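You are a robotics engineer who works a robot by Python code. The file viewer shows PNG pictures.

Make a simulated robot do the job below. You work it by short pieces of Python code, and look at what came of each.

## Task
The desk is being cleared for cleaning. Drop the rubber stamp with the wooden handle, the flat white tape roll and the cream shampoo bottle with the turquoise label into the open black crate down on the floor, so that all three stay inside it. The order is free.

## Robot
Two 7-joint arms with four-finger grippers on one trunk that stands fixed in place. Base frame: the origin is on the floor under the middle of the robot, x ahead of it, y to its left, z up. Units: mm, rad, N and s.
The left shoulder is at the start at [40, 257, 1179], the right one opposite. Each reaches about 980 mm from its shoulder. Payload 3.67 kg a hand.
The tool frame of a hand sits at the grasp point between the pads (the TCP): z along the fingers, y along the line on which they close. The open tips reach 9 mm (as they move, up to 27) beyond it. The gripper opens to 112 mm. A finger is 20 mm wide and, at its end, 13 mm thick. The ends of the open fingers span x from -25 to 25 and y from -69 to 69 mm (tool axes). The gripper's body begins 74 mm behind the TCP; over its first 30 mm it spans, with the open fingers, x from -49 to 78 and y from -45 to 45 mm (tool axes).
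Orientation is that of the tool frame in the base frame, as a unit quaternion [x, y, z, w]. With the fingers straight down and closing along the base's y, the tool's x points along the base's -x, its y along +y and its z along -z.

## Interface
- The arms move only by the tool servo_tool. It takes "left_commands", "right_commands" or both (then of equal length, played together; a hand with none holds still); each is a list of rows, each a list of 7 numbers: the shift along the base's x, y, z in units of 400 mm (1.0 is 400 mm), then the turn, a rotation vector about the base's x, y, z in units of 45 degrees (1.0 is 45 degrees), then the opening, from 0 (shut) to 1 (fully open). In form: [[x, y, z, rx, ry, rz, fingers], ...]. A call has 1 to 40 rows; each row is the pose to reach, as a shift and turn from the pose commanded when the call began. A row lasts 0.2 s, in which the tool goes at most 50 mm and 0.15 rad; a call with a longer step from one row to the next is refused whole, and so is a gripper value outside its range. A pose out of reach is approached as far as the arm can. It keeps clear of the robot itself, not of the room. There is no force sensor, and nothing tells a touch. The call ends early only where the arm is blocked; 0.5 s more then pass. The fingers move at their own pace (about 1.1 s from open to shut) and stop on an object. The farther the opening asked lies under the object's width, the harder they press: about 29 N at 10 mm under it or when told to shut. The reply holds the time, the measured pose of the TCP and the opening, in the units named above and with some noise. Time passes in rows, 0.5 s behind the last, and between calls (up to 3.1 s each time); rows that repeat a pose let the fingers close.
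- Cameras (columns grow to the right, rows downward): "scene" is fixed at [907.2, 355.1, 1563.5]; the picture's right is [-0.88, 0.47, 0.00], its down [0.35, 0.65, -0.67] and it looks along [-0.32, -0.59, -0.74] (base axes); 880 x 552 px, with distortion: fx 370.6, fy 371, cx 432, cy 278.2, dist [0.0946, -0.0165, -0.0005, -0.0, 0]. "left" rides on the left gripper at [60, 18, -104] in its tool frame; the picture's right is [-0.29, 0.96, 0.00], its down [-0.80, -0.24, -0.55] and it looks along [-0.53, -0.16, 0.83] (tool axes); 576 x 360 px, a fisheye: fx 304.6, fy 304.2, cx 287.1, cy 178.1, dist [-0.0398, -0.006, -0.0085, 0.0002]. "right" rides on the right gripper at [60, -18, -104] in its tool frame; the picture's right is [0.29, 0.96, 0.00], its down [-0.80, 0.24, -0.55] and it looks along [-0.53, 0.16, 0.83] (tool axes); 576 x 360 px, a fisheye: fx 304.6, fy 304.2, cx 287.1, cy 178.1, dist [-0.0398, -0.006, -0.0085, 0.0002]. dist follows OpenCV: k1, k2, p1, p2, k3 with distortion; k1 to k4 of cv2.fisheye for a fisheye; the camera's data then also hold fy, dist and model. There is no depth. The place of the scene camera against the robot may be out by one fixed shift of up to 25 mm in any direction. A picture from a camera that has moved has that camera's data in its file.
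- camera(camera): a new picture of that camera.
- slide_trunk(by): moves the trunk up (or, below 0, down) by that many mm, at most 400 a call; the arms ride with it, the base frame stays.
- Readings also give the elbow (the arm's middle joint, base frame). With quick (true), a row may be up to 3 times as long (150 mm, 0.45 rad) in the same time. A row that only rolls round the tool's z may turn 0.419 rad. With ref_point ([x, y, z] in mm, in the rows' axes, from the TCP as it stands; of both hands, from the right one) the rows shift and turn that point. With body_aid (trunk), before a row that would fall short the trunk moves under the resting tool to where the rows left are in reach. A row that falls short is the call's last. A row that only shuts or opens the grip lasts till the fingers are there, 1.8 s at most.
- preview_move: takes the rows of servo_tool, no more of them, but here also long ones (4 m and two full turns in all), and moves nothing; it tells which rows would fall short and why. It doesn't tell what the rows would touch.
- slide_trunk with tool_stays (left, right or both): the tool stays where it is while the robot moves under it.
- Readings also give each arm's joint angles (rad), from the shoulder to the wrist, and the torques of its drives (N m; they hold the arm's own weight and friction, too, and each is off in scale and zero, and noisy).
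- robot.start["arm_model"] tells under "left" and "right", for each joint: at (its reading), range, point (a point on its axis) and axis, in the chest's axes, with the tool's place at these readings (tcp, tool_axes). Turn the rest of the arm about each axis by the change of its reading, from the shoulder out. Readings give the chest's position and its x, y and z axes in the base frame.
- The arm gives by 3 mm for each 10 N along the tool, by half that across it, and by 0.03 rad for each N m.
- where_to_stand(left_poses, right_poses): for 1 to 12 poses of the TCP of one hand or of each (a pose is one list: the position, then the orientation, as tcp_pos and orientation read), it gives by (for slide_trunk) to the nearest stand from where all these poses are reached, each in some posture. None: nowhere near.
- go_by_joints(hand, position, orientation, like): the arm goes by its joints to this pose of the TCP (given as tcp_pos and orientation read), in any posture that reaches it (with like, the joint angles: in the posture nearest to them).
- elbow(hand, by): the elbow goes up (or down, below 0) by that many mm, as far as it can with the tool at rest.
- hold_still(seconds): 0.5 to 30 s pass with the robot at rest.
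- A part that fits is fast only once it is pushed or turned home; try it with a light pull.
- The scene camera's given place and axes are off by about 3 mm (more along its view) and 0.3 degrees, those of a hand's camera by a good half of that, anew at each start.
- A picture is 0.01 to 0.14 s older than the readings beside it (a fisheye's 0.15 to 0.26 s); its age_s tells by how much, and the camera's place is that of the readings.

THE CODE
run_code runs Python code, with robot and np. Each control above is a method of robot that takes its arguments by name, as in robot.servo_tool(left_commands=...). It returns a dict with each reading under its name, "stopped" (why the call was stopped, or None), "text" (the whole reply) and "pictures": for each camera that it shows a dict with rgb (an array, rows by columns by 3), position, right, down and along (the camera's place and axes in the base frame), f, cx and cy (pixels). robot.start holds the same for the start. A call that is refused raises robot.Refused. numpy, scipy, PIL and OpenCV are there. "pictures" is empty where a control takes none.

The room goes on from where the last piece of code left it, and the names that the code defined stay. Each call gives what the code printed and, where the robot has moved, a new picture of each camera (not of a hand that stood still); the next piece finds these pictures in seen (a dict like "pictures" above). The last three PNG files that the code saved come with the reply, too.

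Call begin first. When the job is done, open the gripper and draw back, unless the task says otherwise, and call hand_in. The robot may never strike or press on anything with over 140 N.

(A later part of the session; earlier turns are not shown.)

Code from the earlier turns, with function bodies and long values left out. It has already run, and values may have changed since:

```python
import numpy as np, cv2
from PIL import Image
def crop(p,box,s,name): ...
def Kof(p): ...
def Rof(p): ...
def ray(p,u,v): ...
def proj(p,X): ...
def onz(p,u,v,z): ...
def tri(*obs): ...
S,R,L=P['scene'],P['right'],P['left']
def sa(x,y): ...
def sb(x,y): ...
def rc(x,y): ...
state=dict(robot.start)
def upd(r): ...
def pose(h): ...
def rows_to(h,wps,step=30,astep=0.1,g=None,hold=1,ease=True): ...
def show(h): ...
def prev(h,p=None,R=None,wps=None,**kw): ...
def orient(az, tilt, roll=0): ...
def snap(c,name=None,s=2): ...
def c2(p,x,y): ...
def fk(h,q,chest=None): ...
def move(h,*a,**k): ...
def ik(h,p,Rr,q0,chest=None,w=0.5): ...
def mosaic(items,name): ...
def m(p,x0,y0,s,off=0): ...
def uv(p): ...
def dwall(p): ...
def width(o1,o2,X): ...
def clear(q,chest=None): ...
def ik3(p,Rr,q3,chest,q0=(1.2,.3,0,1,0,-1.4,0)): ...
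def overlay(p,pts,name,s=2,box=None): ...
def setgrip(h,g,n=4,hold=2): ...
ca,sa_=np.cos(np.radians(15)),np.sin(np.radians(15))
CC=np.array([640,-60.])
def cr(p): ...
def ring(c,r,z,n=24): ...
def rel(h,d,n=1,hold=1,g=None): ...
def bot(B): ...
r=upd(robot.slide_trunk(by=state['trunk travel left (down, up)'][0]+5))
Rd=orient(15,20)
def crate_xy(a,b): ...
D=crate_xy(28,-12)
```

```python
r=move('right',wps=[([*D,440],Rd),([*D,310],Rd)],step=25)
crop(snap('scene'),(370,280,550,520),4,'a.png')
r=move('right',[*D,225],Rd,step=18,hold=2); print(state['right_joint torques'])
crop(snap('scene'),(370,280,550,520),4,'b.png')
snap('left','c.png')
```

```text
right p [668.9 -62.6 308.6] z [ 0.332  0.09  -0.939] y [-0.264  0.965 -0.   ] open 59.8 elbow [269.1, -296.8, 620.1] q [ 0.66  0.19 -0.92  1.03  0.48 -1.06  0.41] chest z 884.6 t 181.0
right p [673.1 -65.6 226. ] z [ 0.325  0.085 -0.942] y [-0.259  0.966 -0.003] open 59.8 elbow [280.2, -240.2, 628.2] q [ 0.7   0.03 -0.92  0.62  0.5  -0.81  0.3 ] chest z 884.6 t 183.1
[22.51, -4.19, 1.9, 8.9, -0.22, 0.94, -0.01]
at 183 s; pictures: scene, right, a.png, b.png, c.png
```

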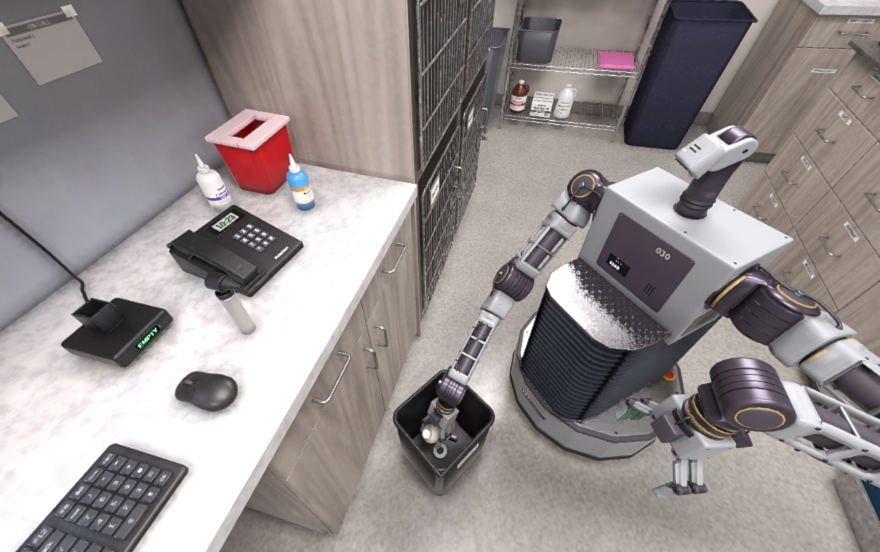

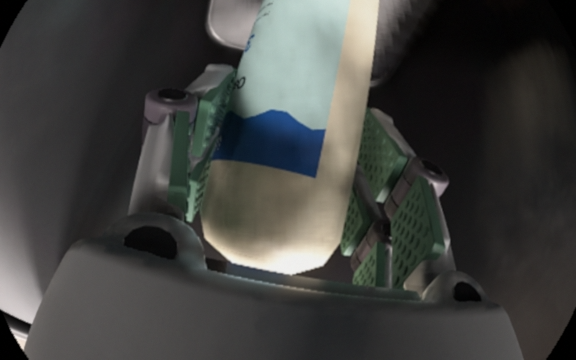

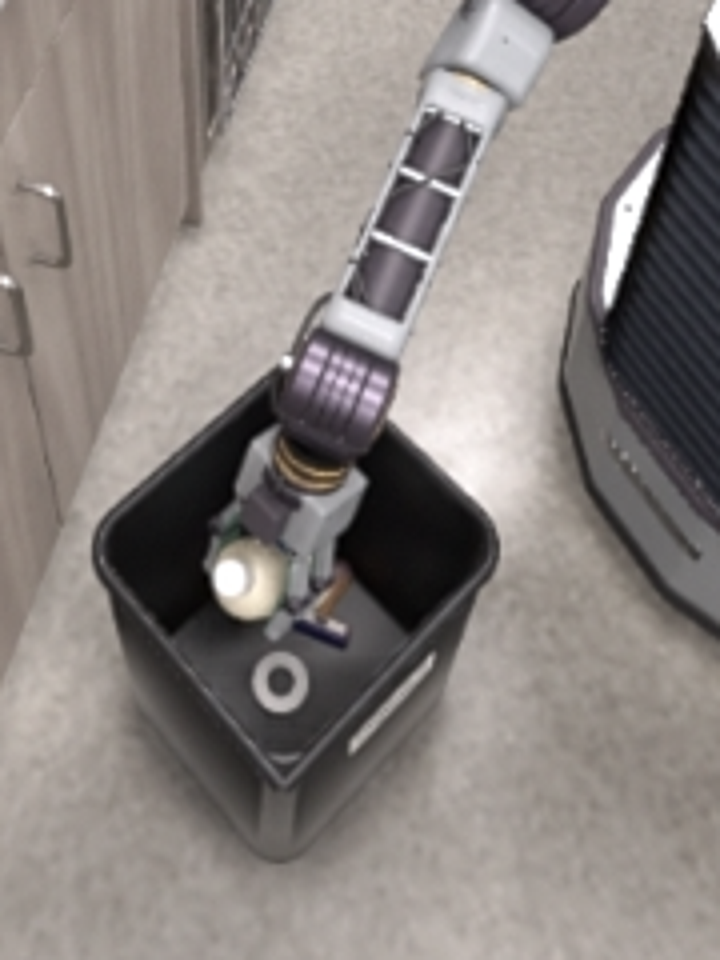

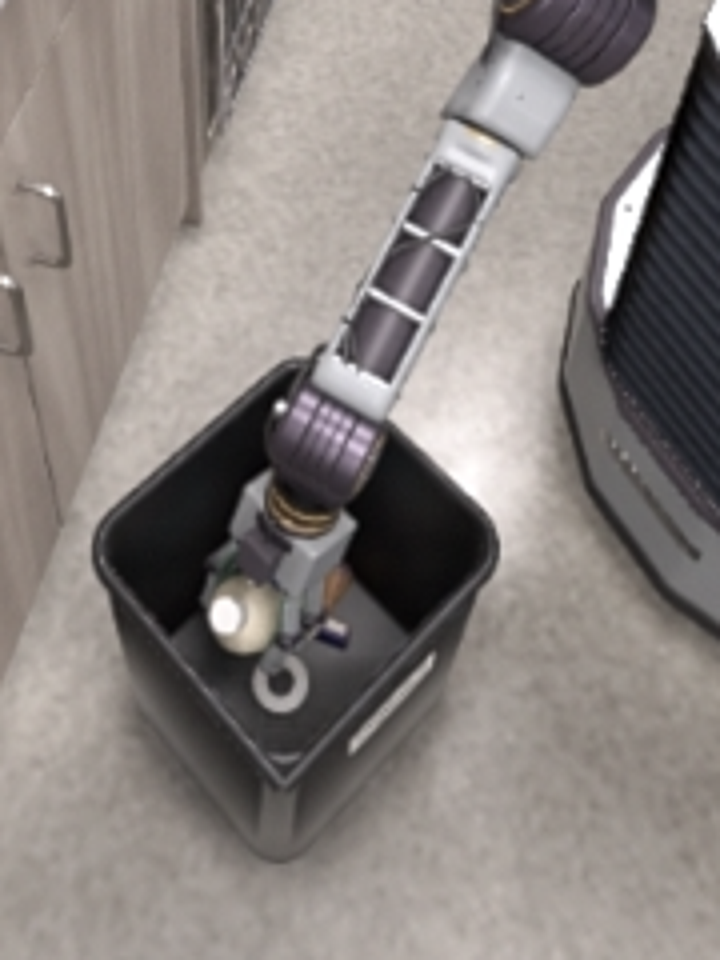

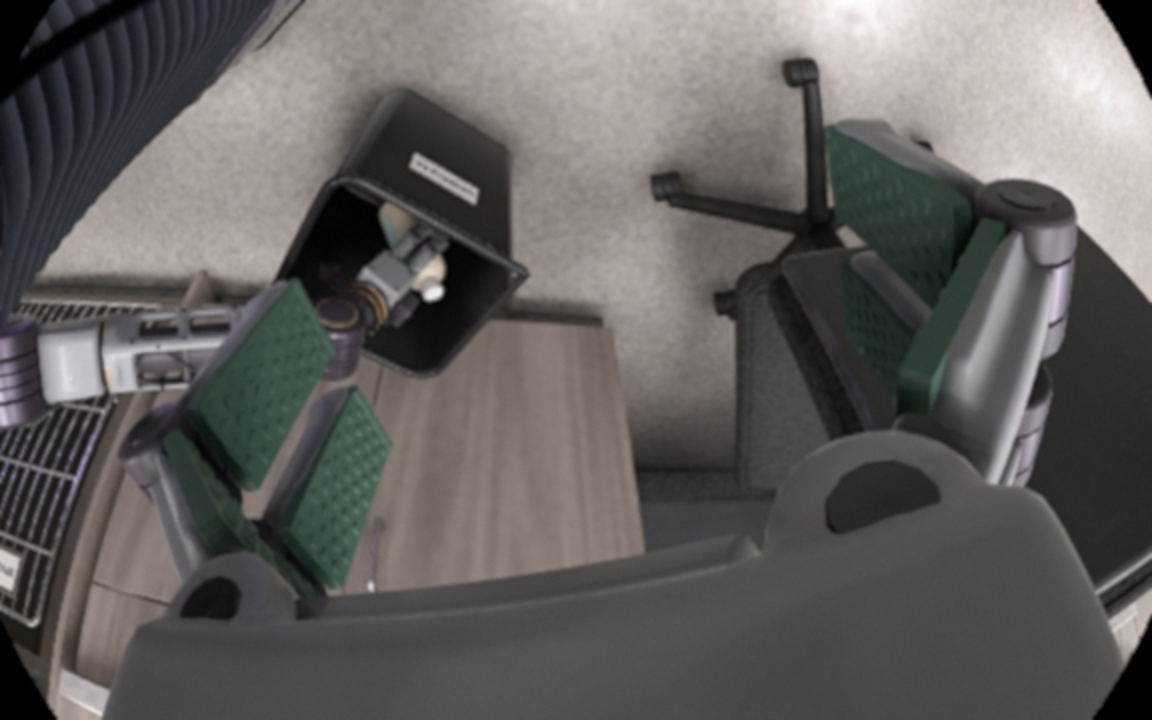

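```python
r=setgrip('right',0.75,n=4,hold=6)
snap('right','c.png')
assert state['right_opening']>80
r=move('right',wps=[([*D,440],Rd),([600,-75,520],orient(15,0))],step=25)
crop(snap('scene'),(370,280,550,520),4,'a.png')
```

```text
right p [672.3 -65.7 226. ] z [ 0.323  0.084 -0.943] y [-0.259  0.966 -0.002] open 84.1 elbow [281.8, -234.8, 628.3] q [ 0.7   0.02 -0.92  0.6   0.5  -0.81  0.3 ] chest z 884.6 t 185.7
right p [600.8 -75.4 521.7] z [ 0.002  0.    -1.   ] y [-0.258  0.966 -0.   ] open 84.1 elbow [300.2, -333.7, 660.1] q [ 0.8   0.29 -0.82  1.47  0.75 -1.84  0.51] chest z 884.0 t 190.4
at 190 s; pictures: scene, right, c.png, a.png
```

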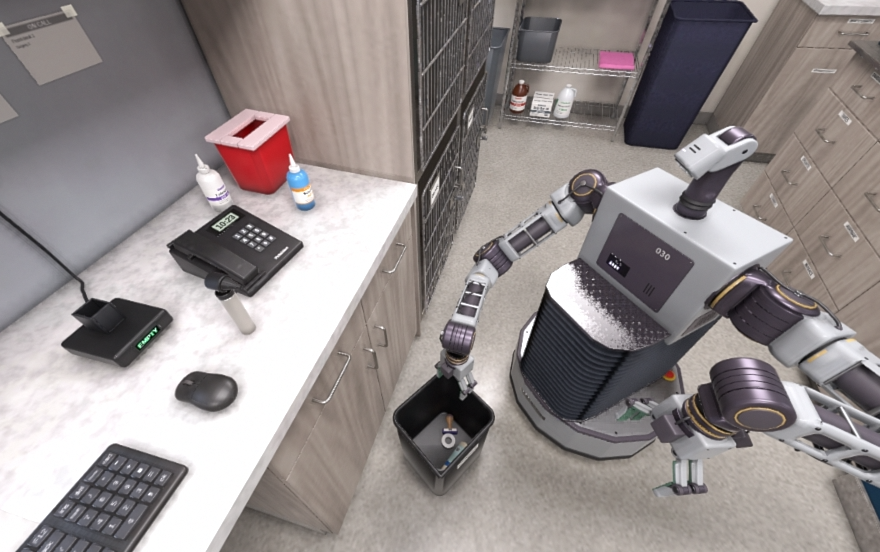

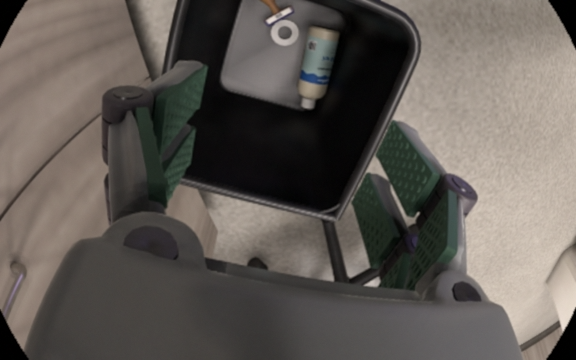

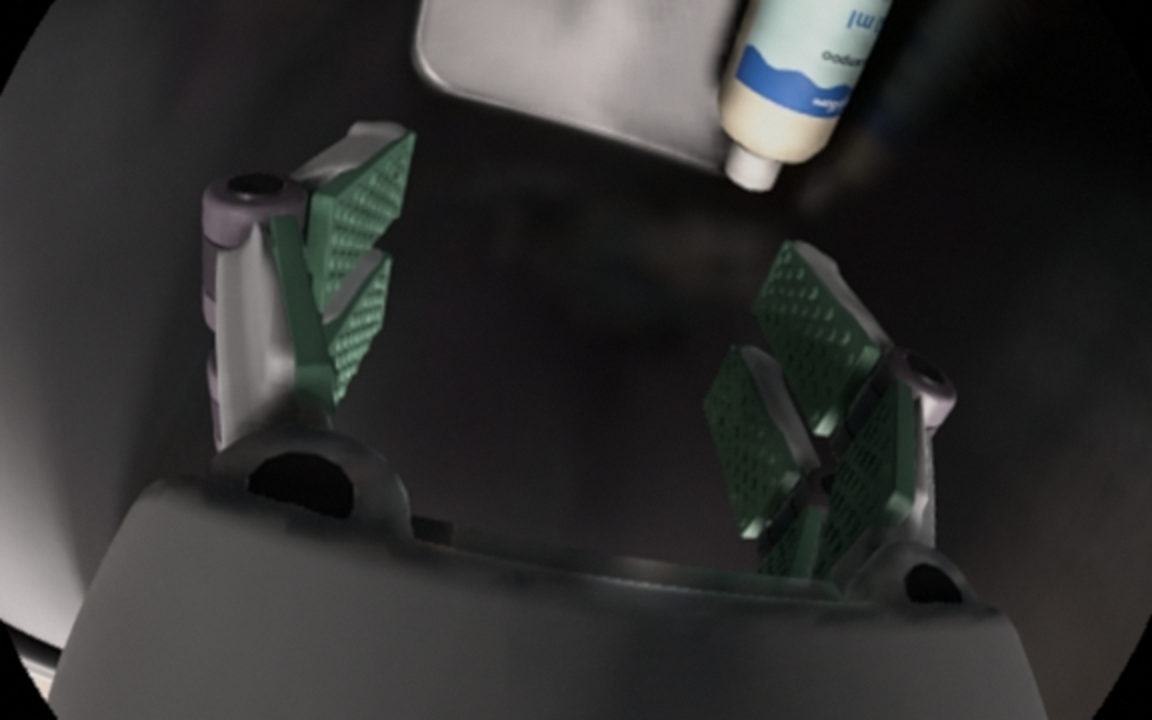

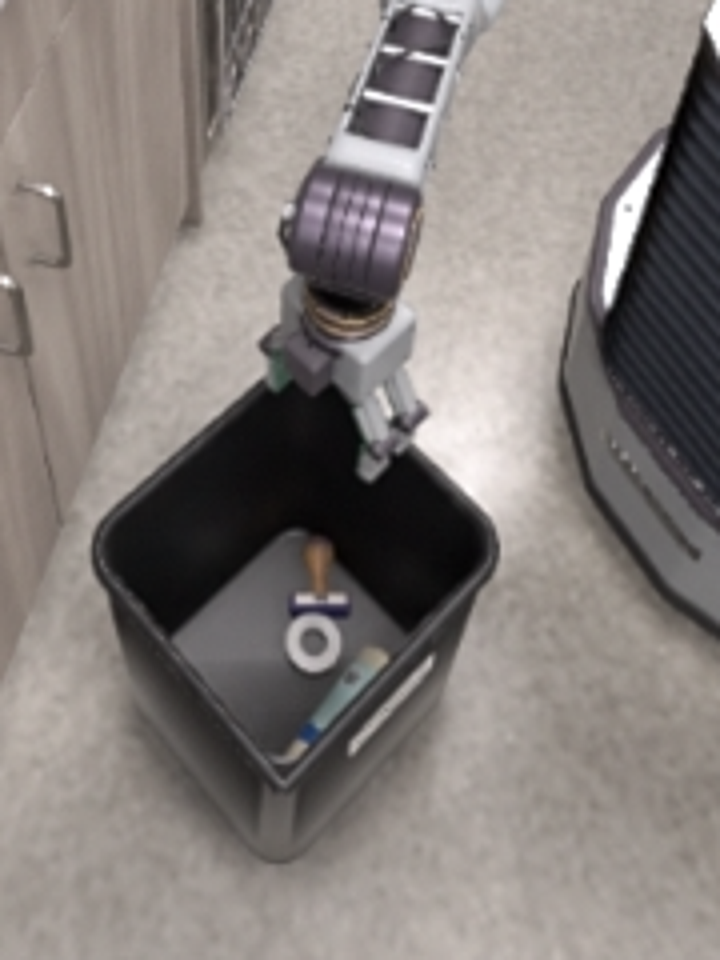

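```python
r=setgrip('right',1.0,n=2,hold=2)
r=upd(robot.slide_trunk(by=295)); show('right')
r=move('right',[540,-130,900],orient(10,8))
upd(robot.hold_still(seconds=2))
F=snap('scene'); RF=snap('right')
mosaic([(S,(0,80,520,552),1.5),(F,(0,80,520,552),1.5)],'a.png')
df=np.abs(cv2.GaussianBlur(S['rgb'],(3,3),0).astype(int)-cv2.GaussianBlur(F['rgb'],(3,3),0)).max(2)
Image.fromarray(np.clip(df*3,0,255).astype('uint8')).resize((1320,828)).save('b.png')
crop(RF,(200,0,420,160),5,'c.png')
```

```text
right p [600.3 -75.7 521.8] z [ 0.    -0.002 -1.   ] y [-0.258  0.966 -0.002] open 112.0 elbow [300.2, -333.7, 660.1] q [ 0.8   0.28 -0.82  1.47  0.75 -1.84  0.51] chest z 884.0 t 191.8
right p [601.5 -74.6 813. ] z [-0.002 -0.    -1.   ] y [-0.258  0.966  0.   ] open 112.0 elbow [305.6, -336.0, 955.0] q [ 0.81  0.29 -0.84  1.47  0.77 -1.84  0.52] chest z 1176.1 t 196.1
right p [ 537.6 -130.7  901.8] z [ 0.142  0.024 -0.99 ] y [-0.174  0.985 -0.001] open 112.0 elbow [279.8, -449.0, 1004.1] q [ 0.87  0.65 -0.92  1.94  1.   -1.8   0.82] chest z 1180.0 t 198.6
at 201 s; pictures: scene, right, left, a.png, b.png, c.png
```

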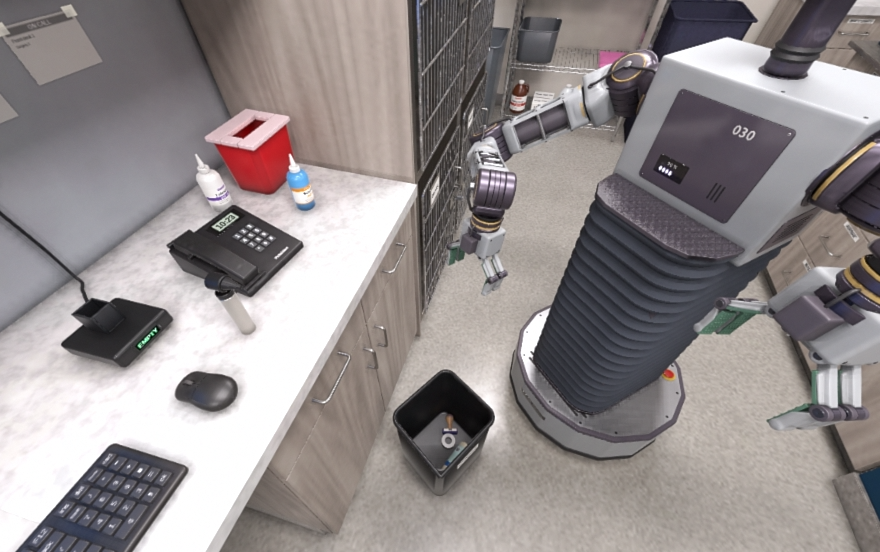

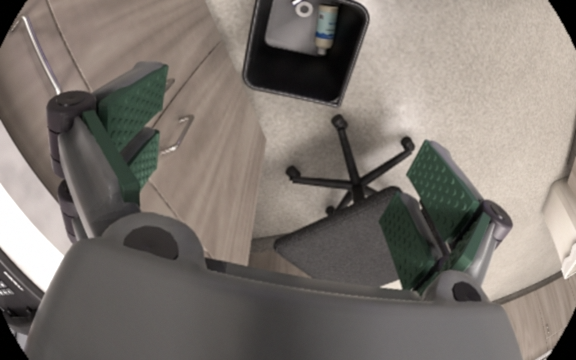

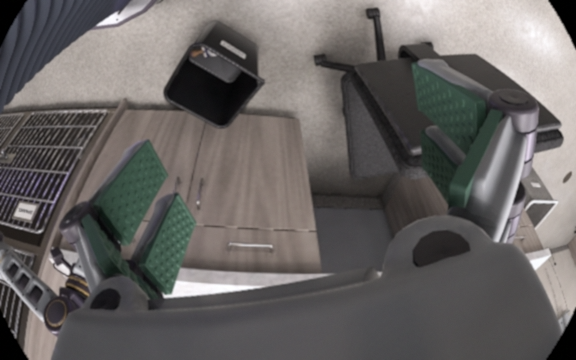

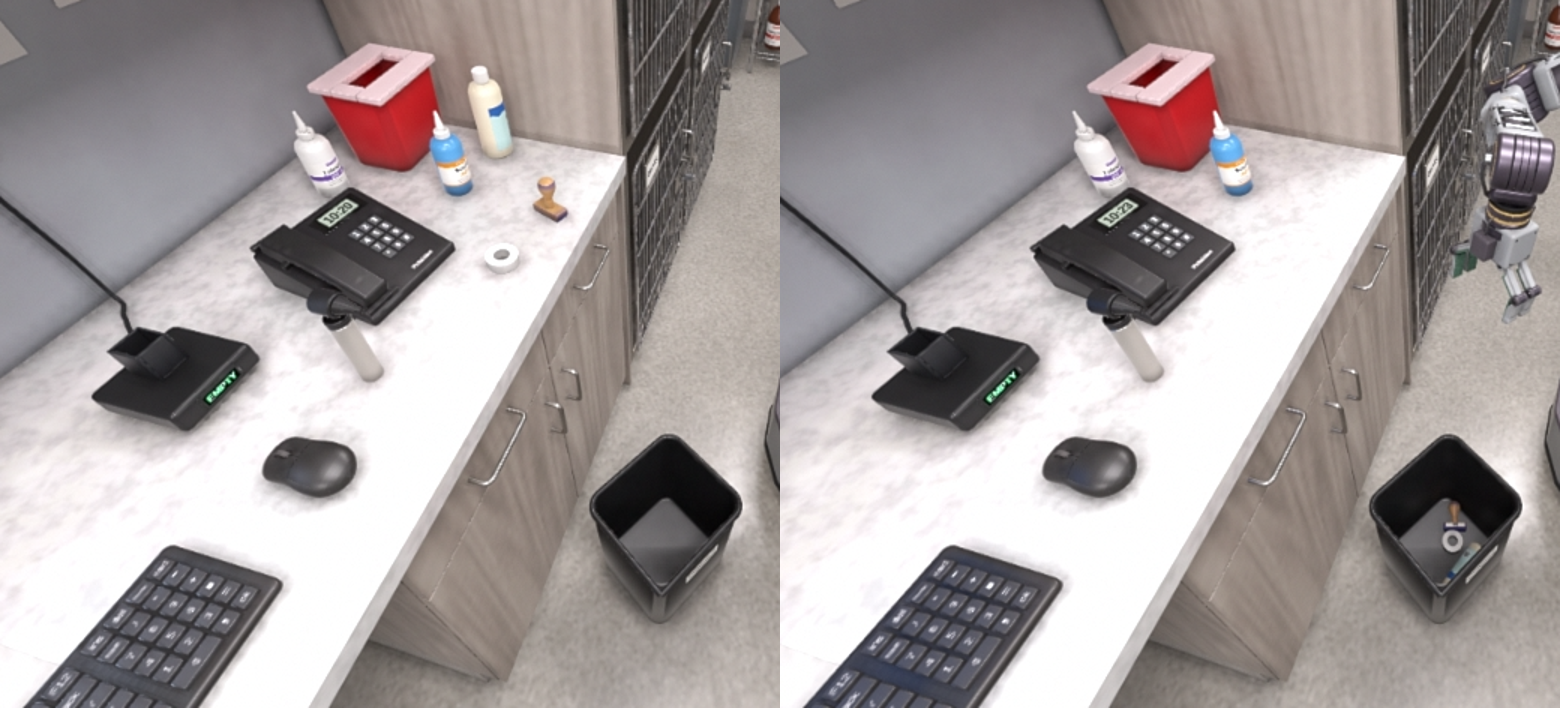

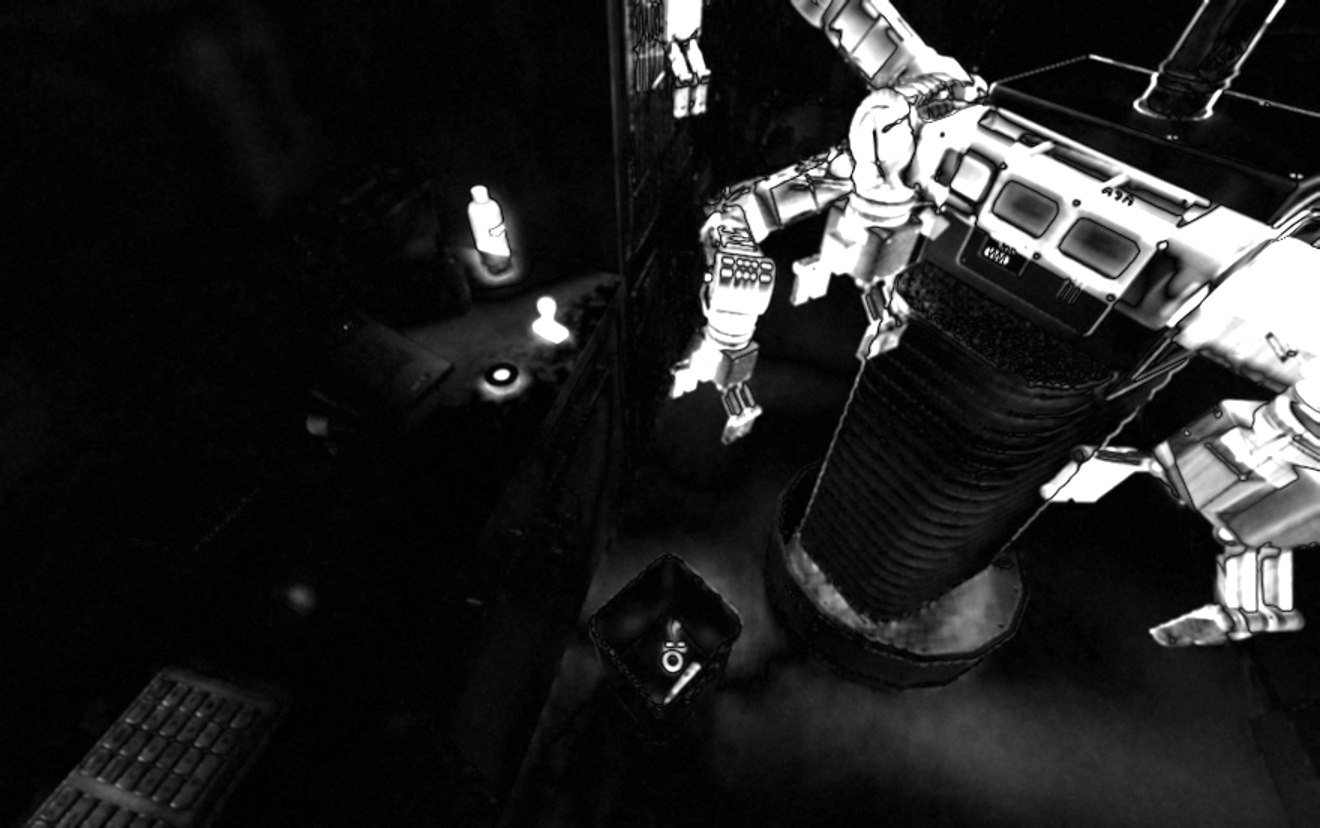

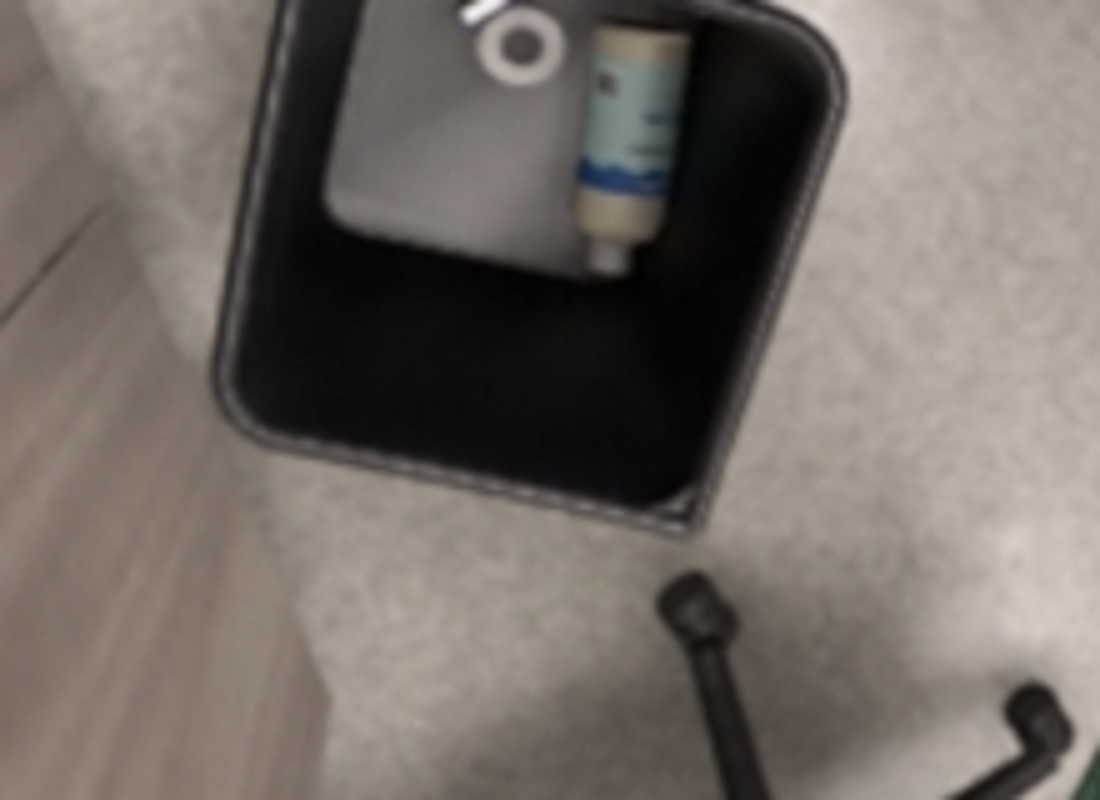

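Request:
hand_in()

```text
Handed in.
```

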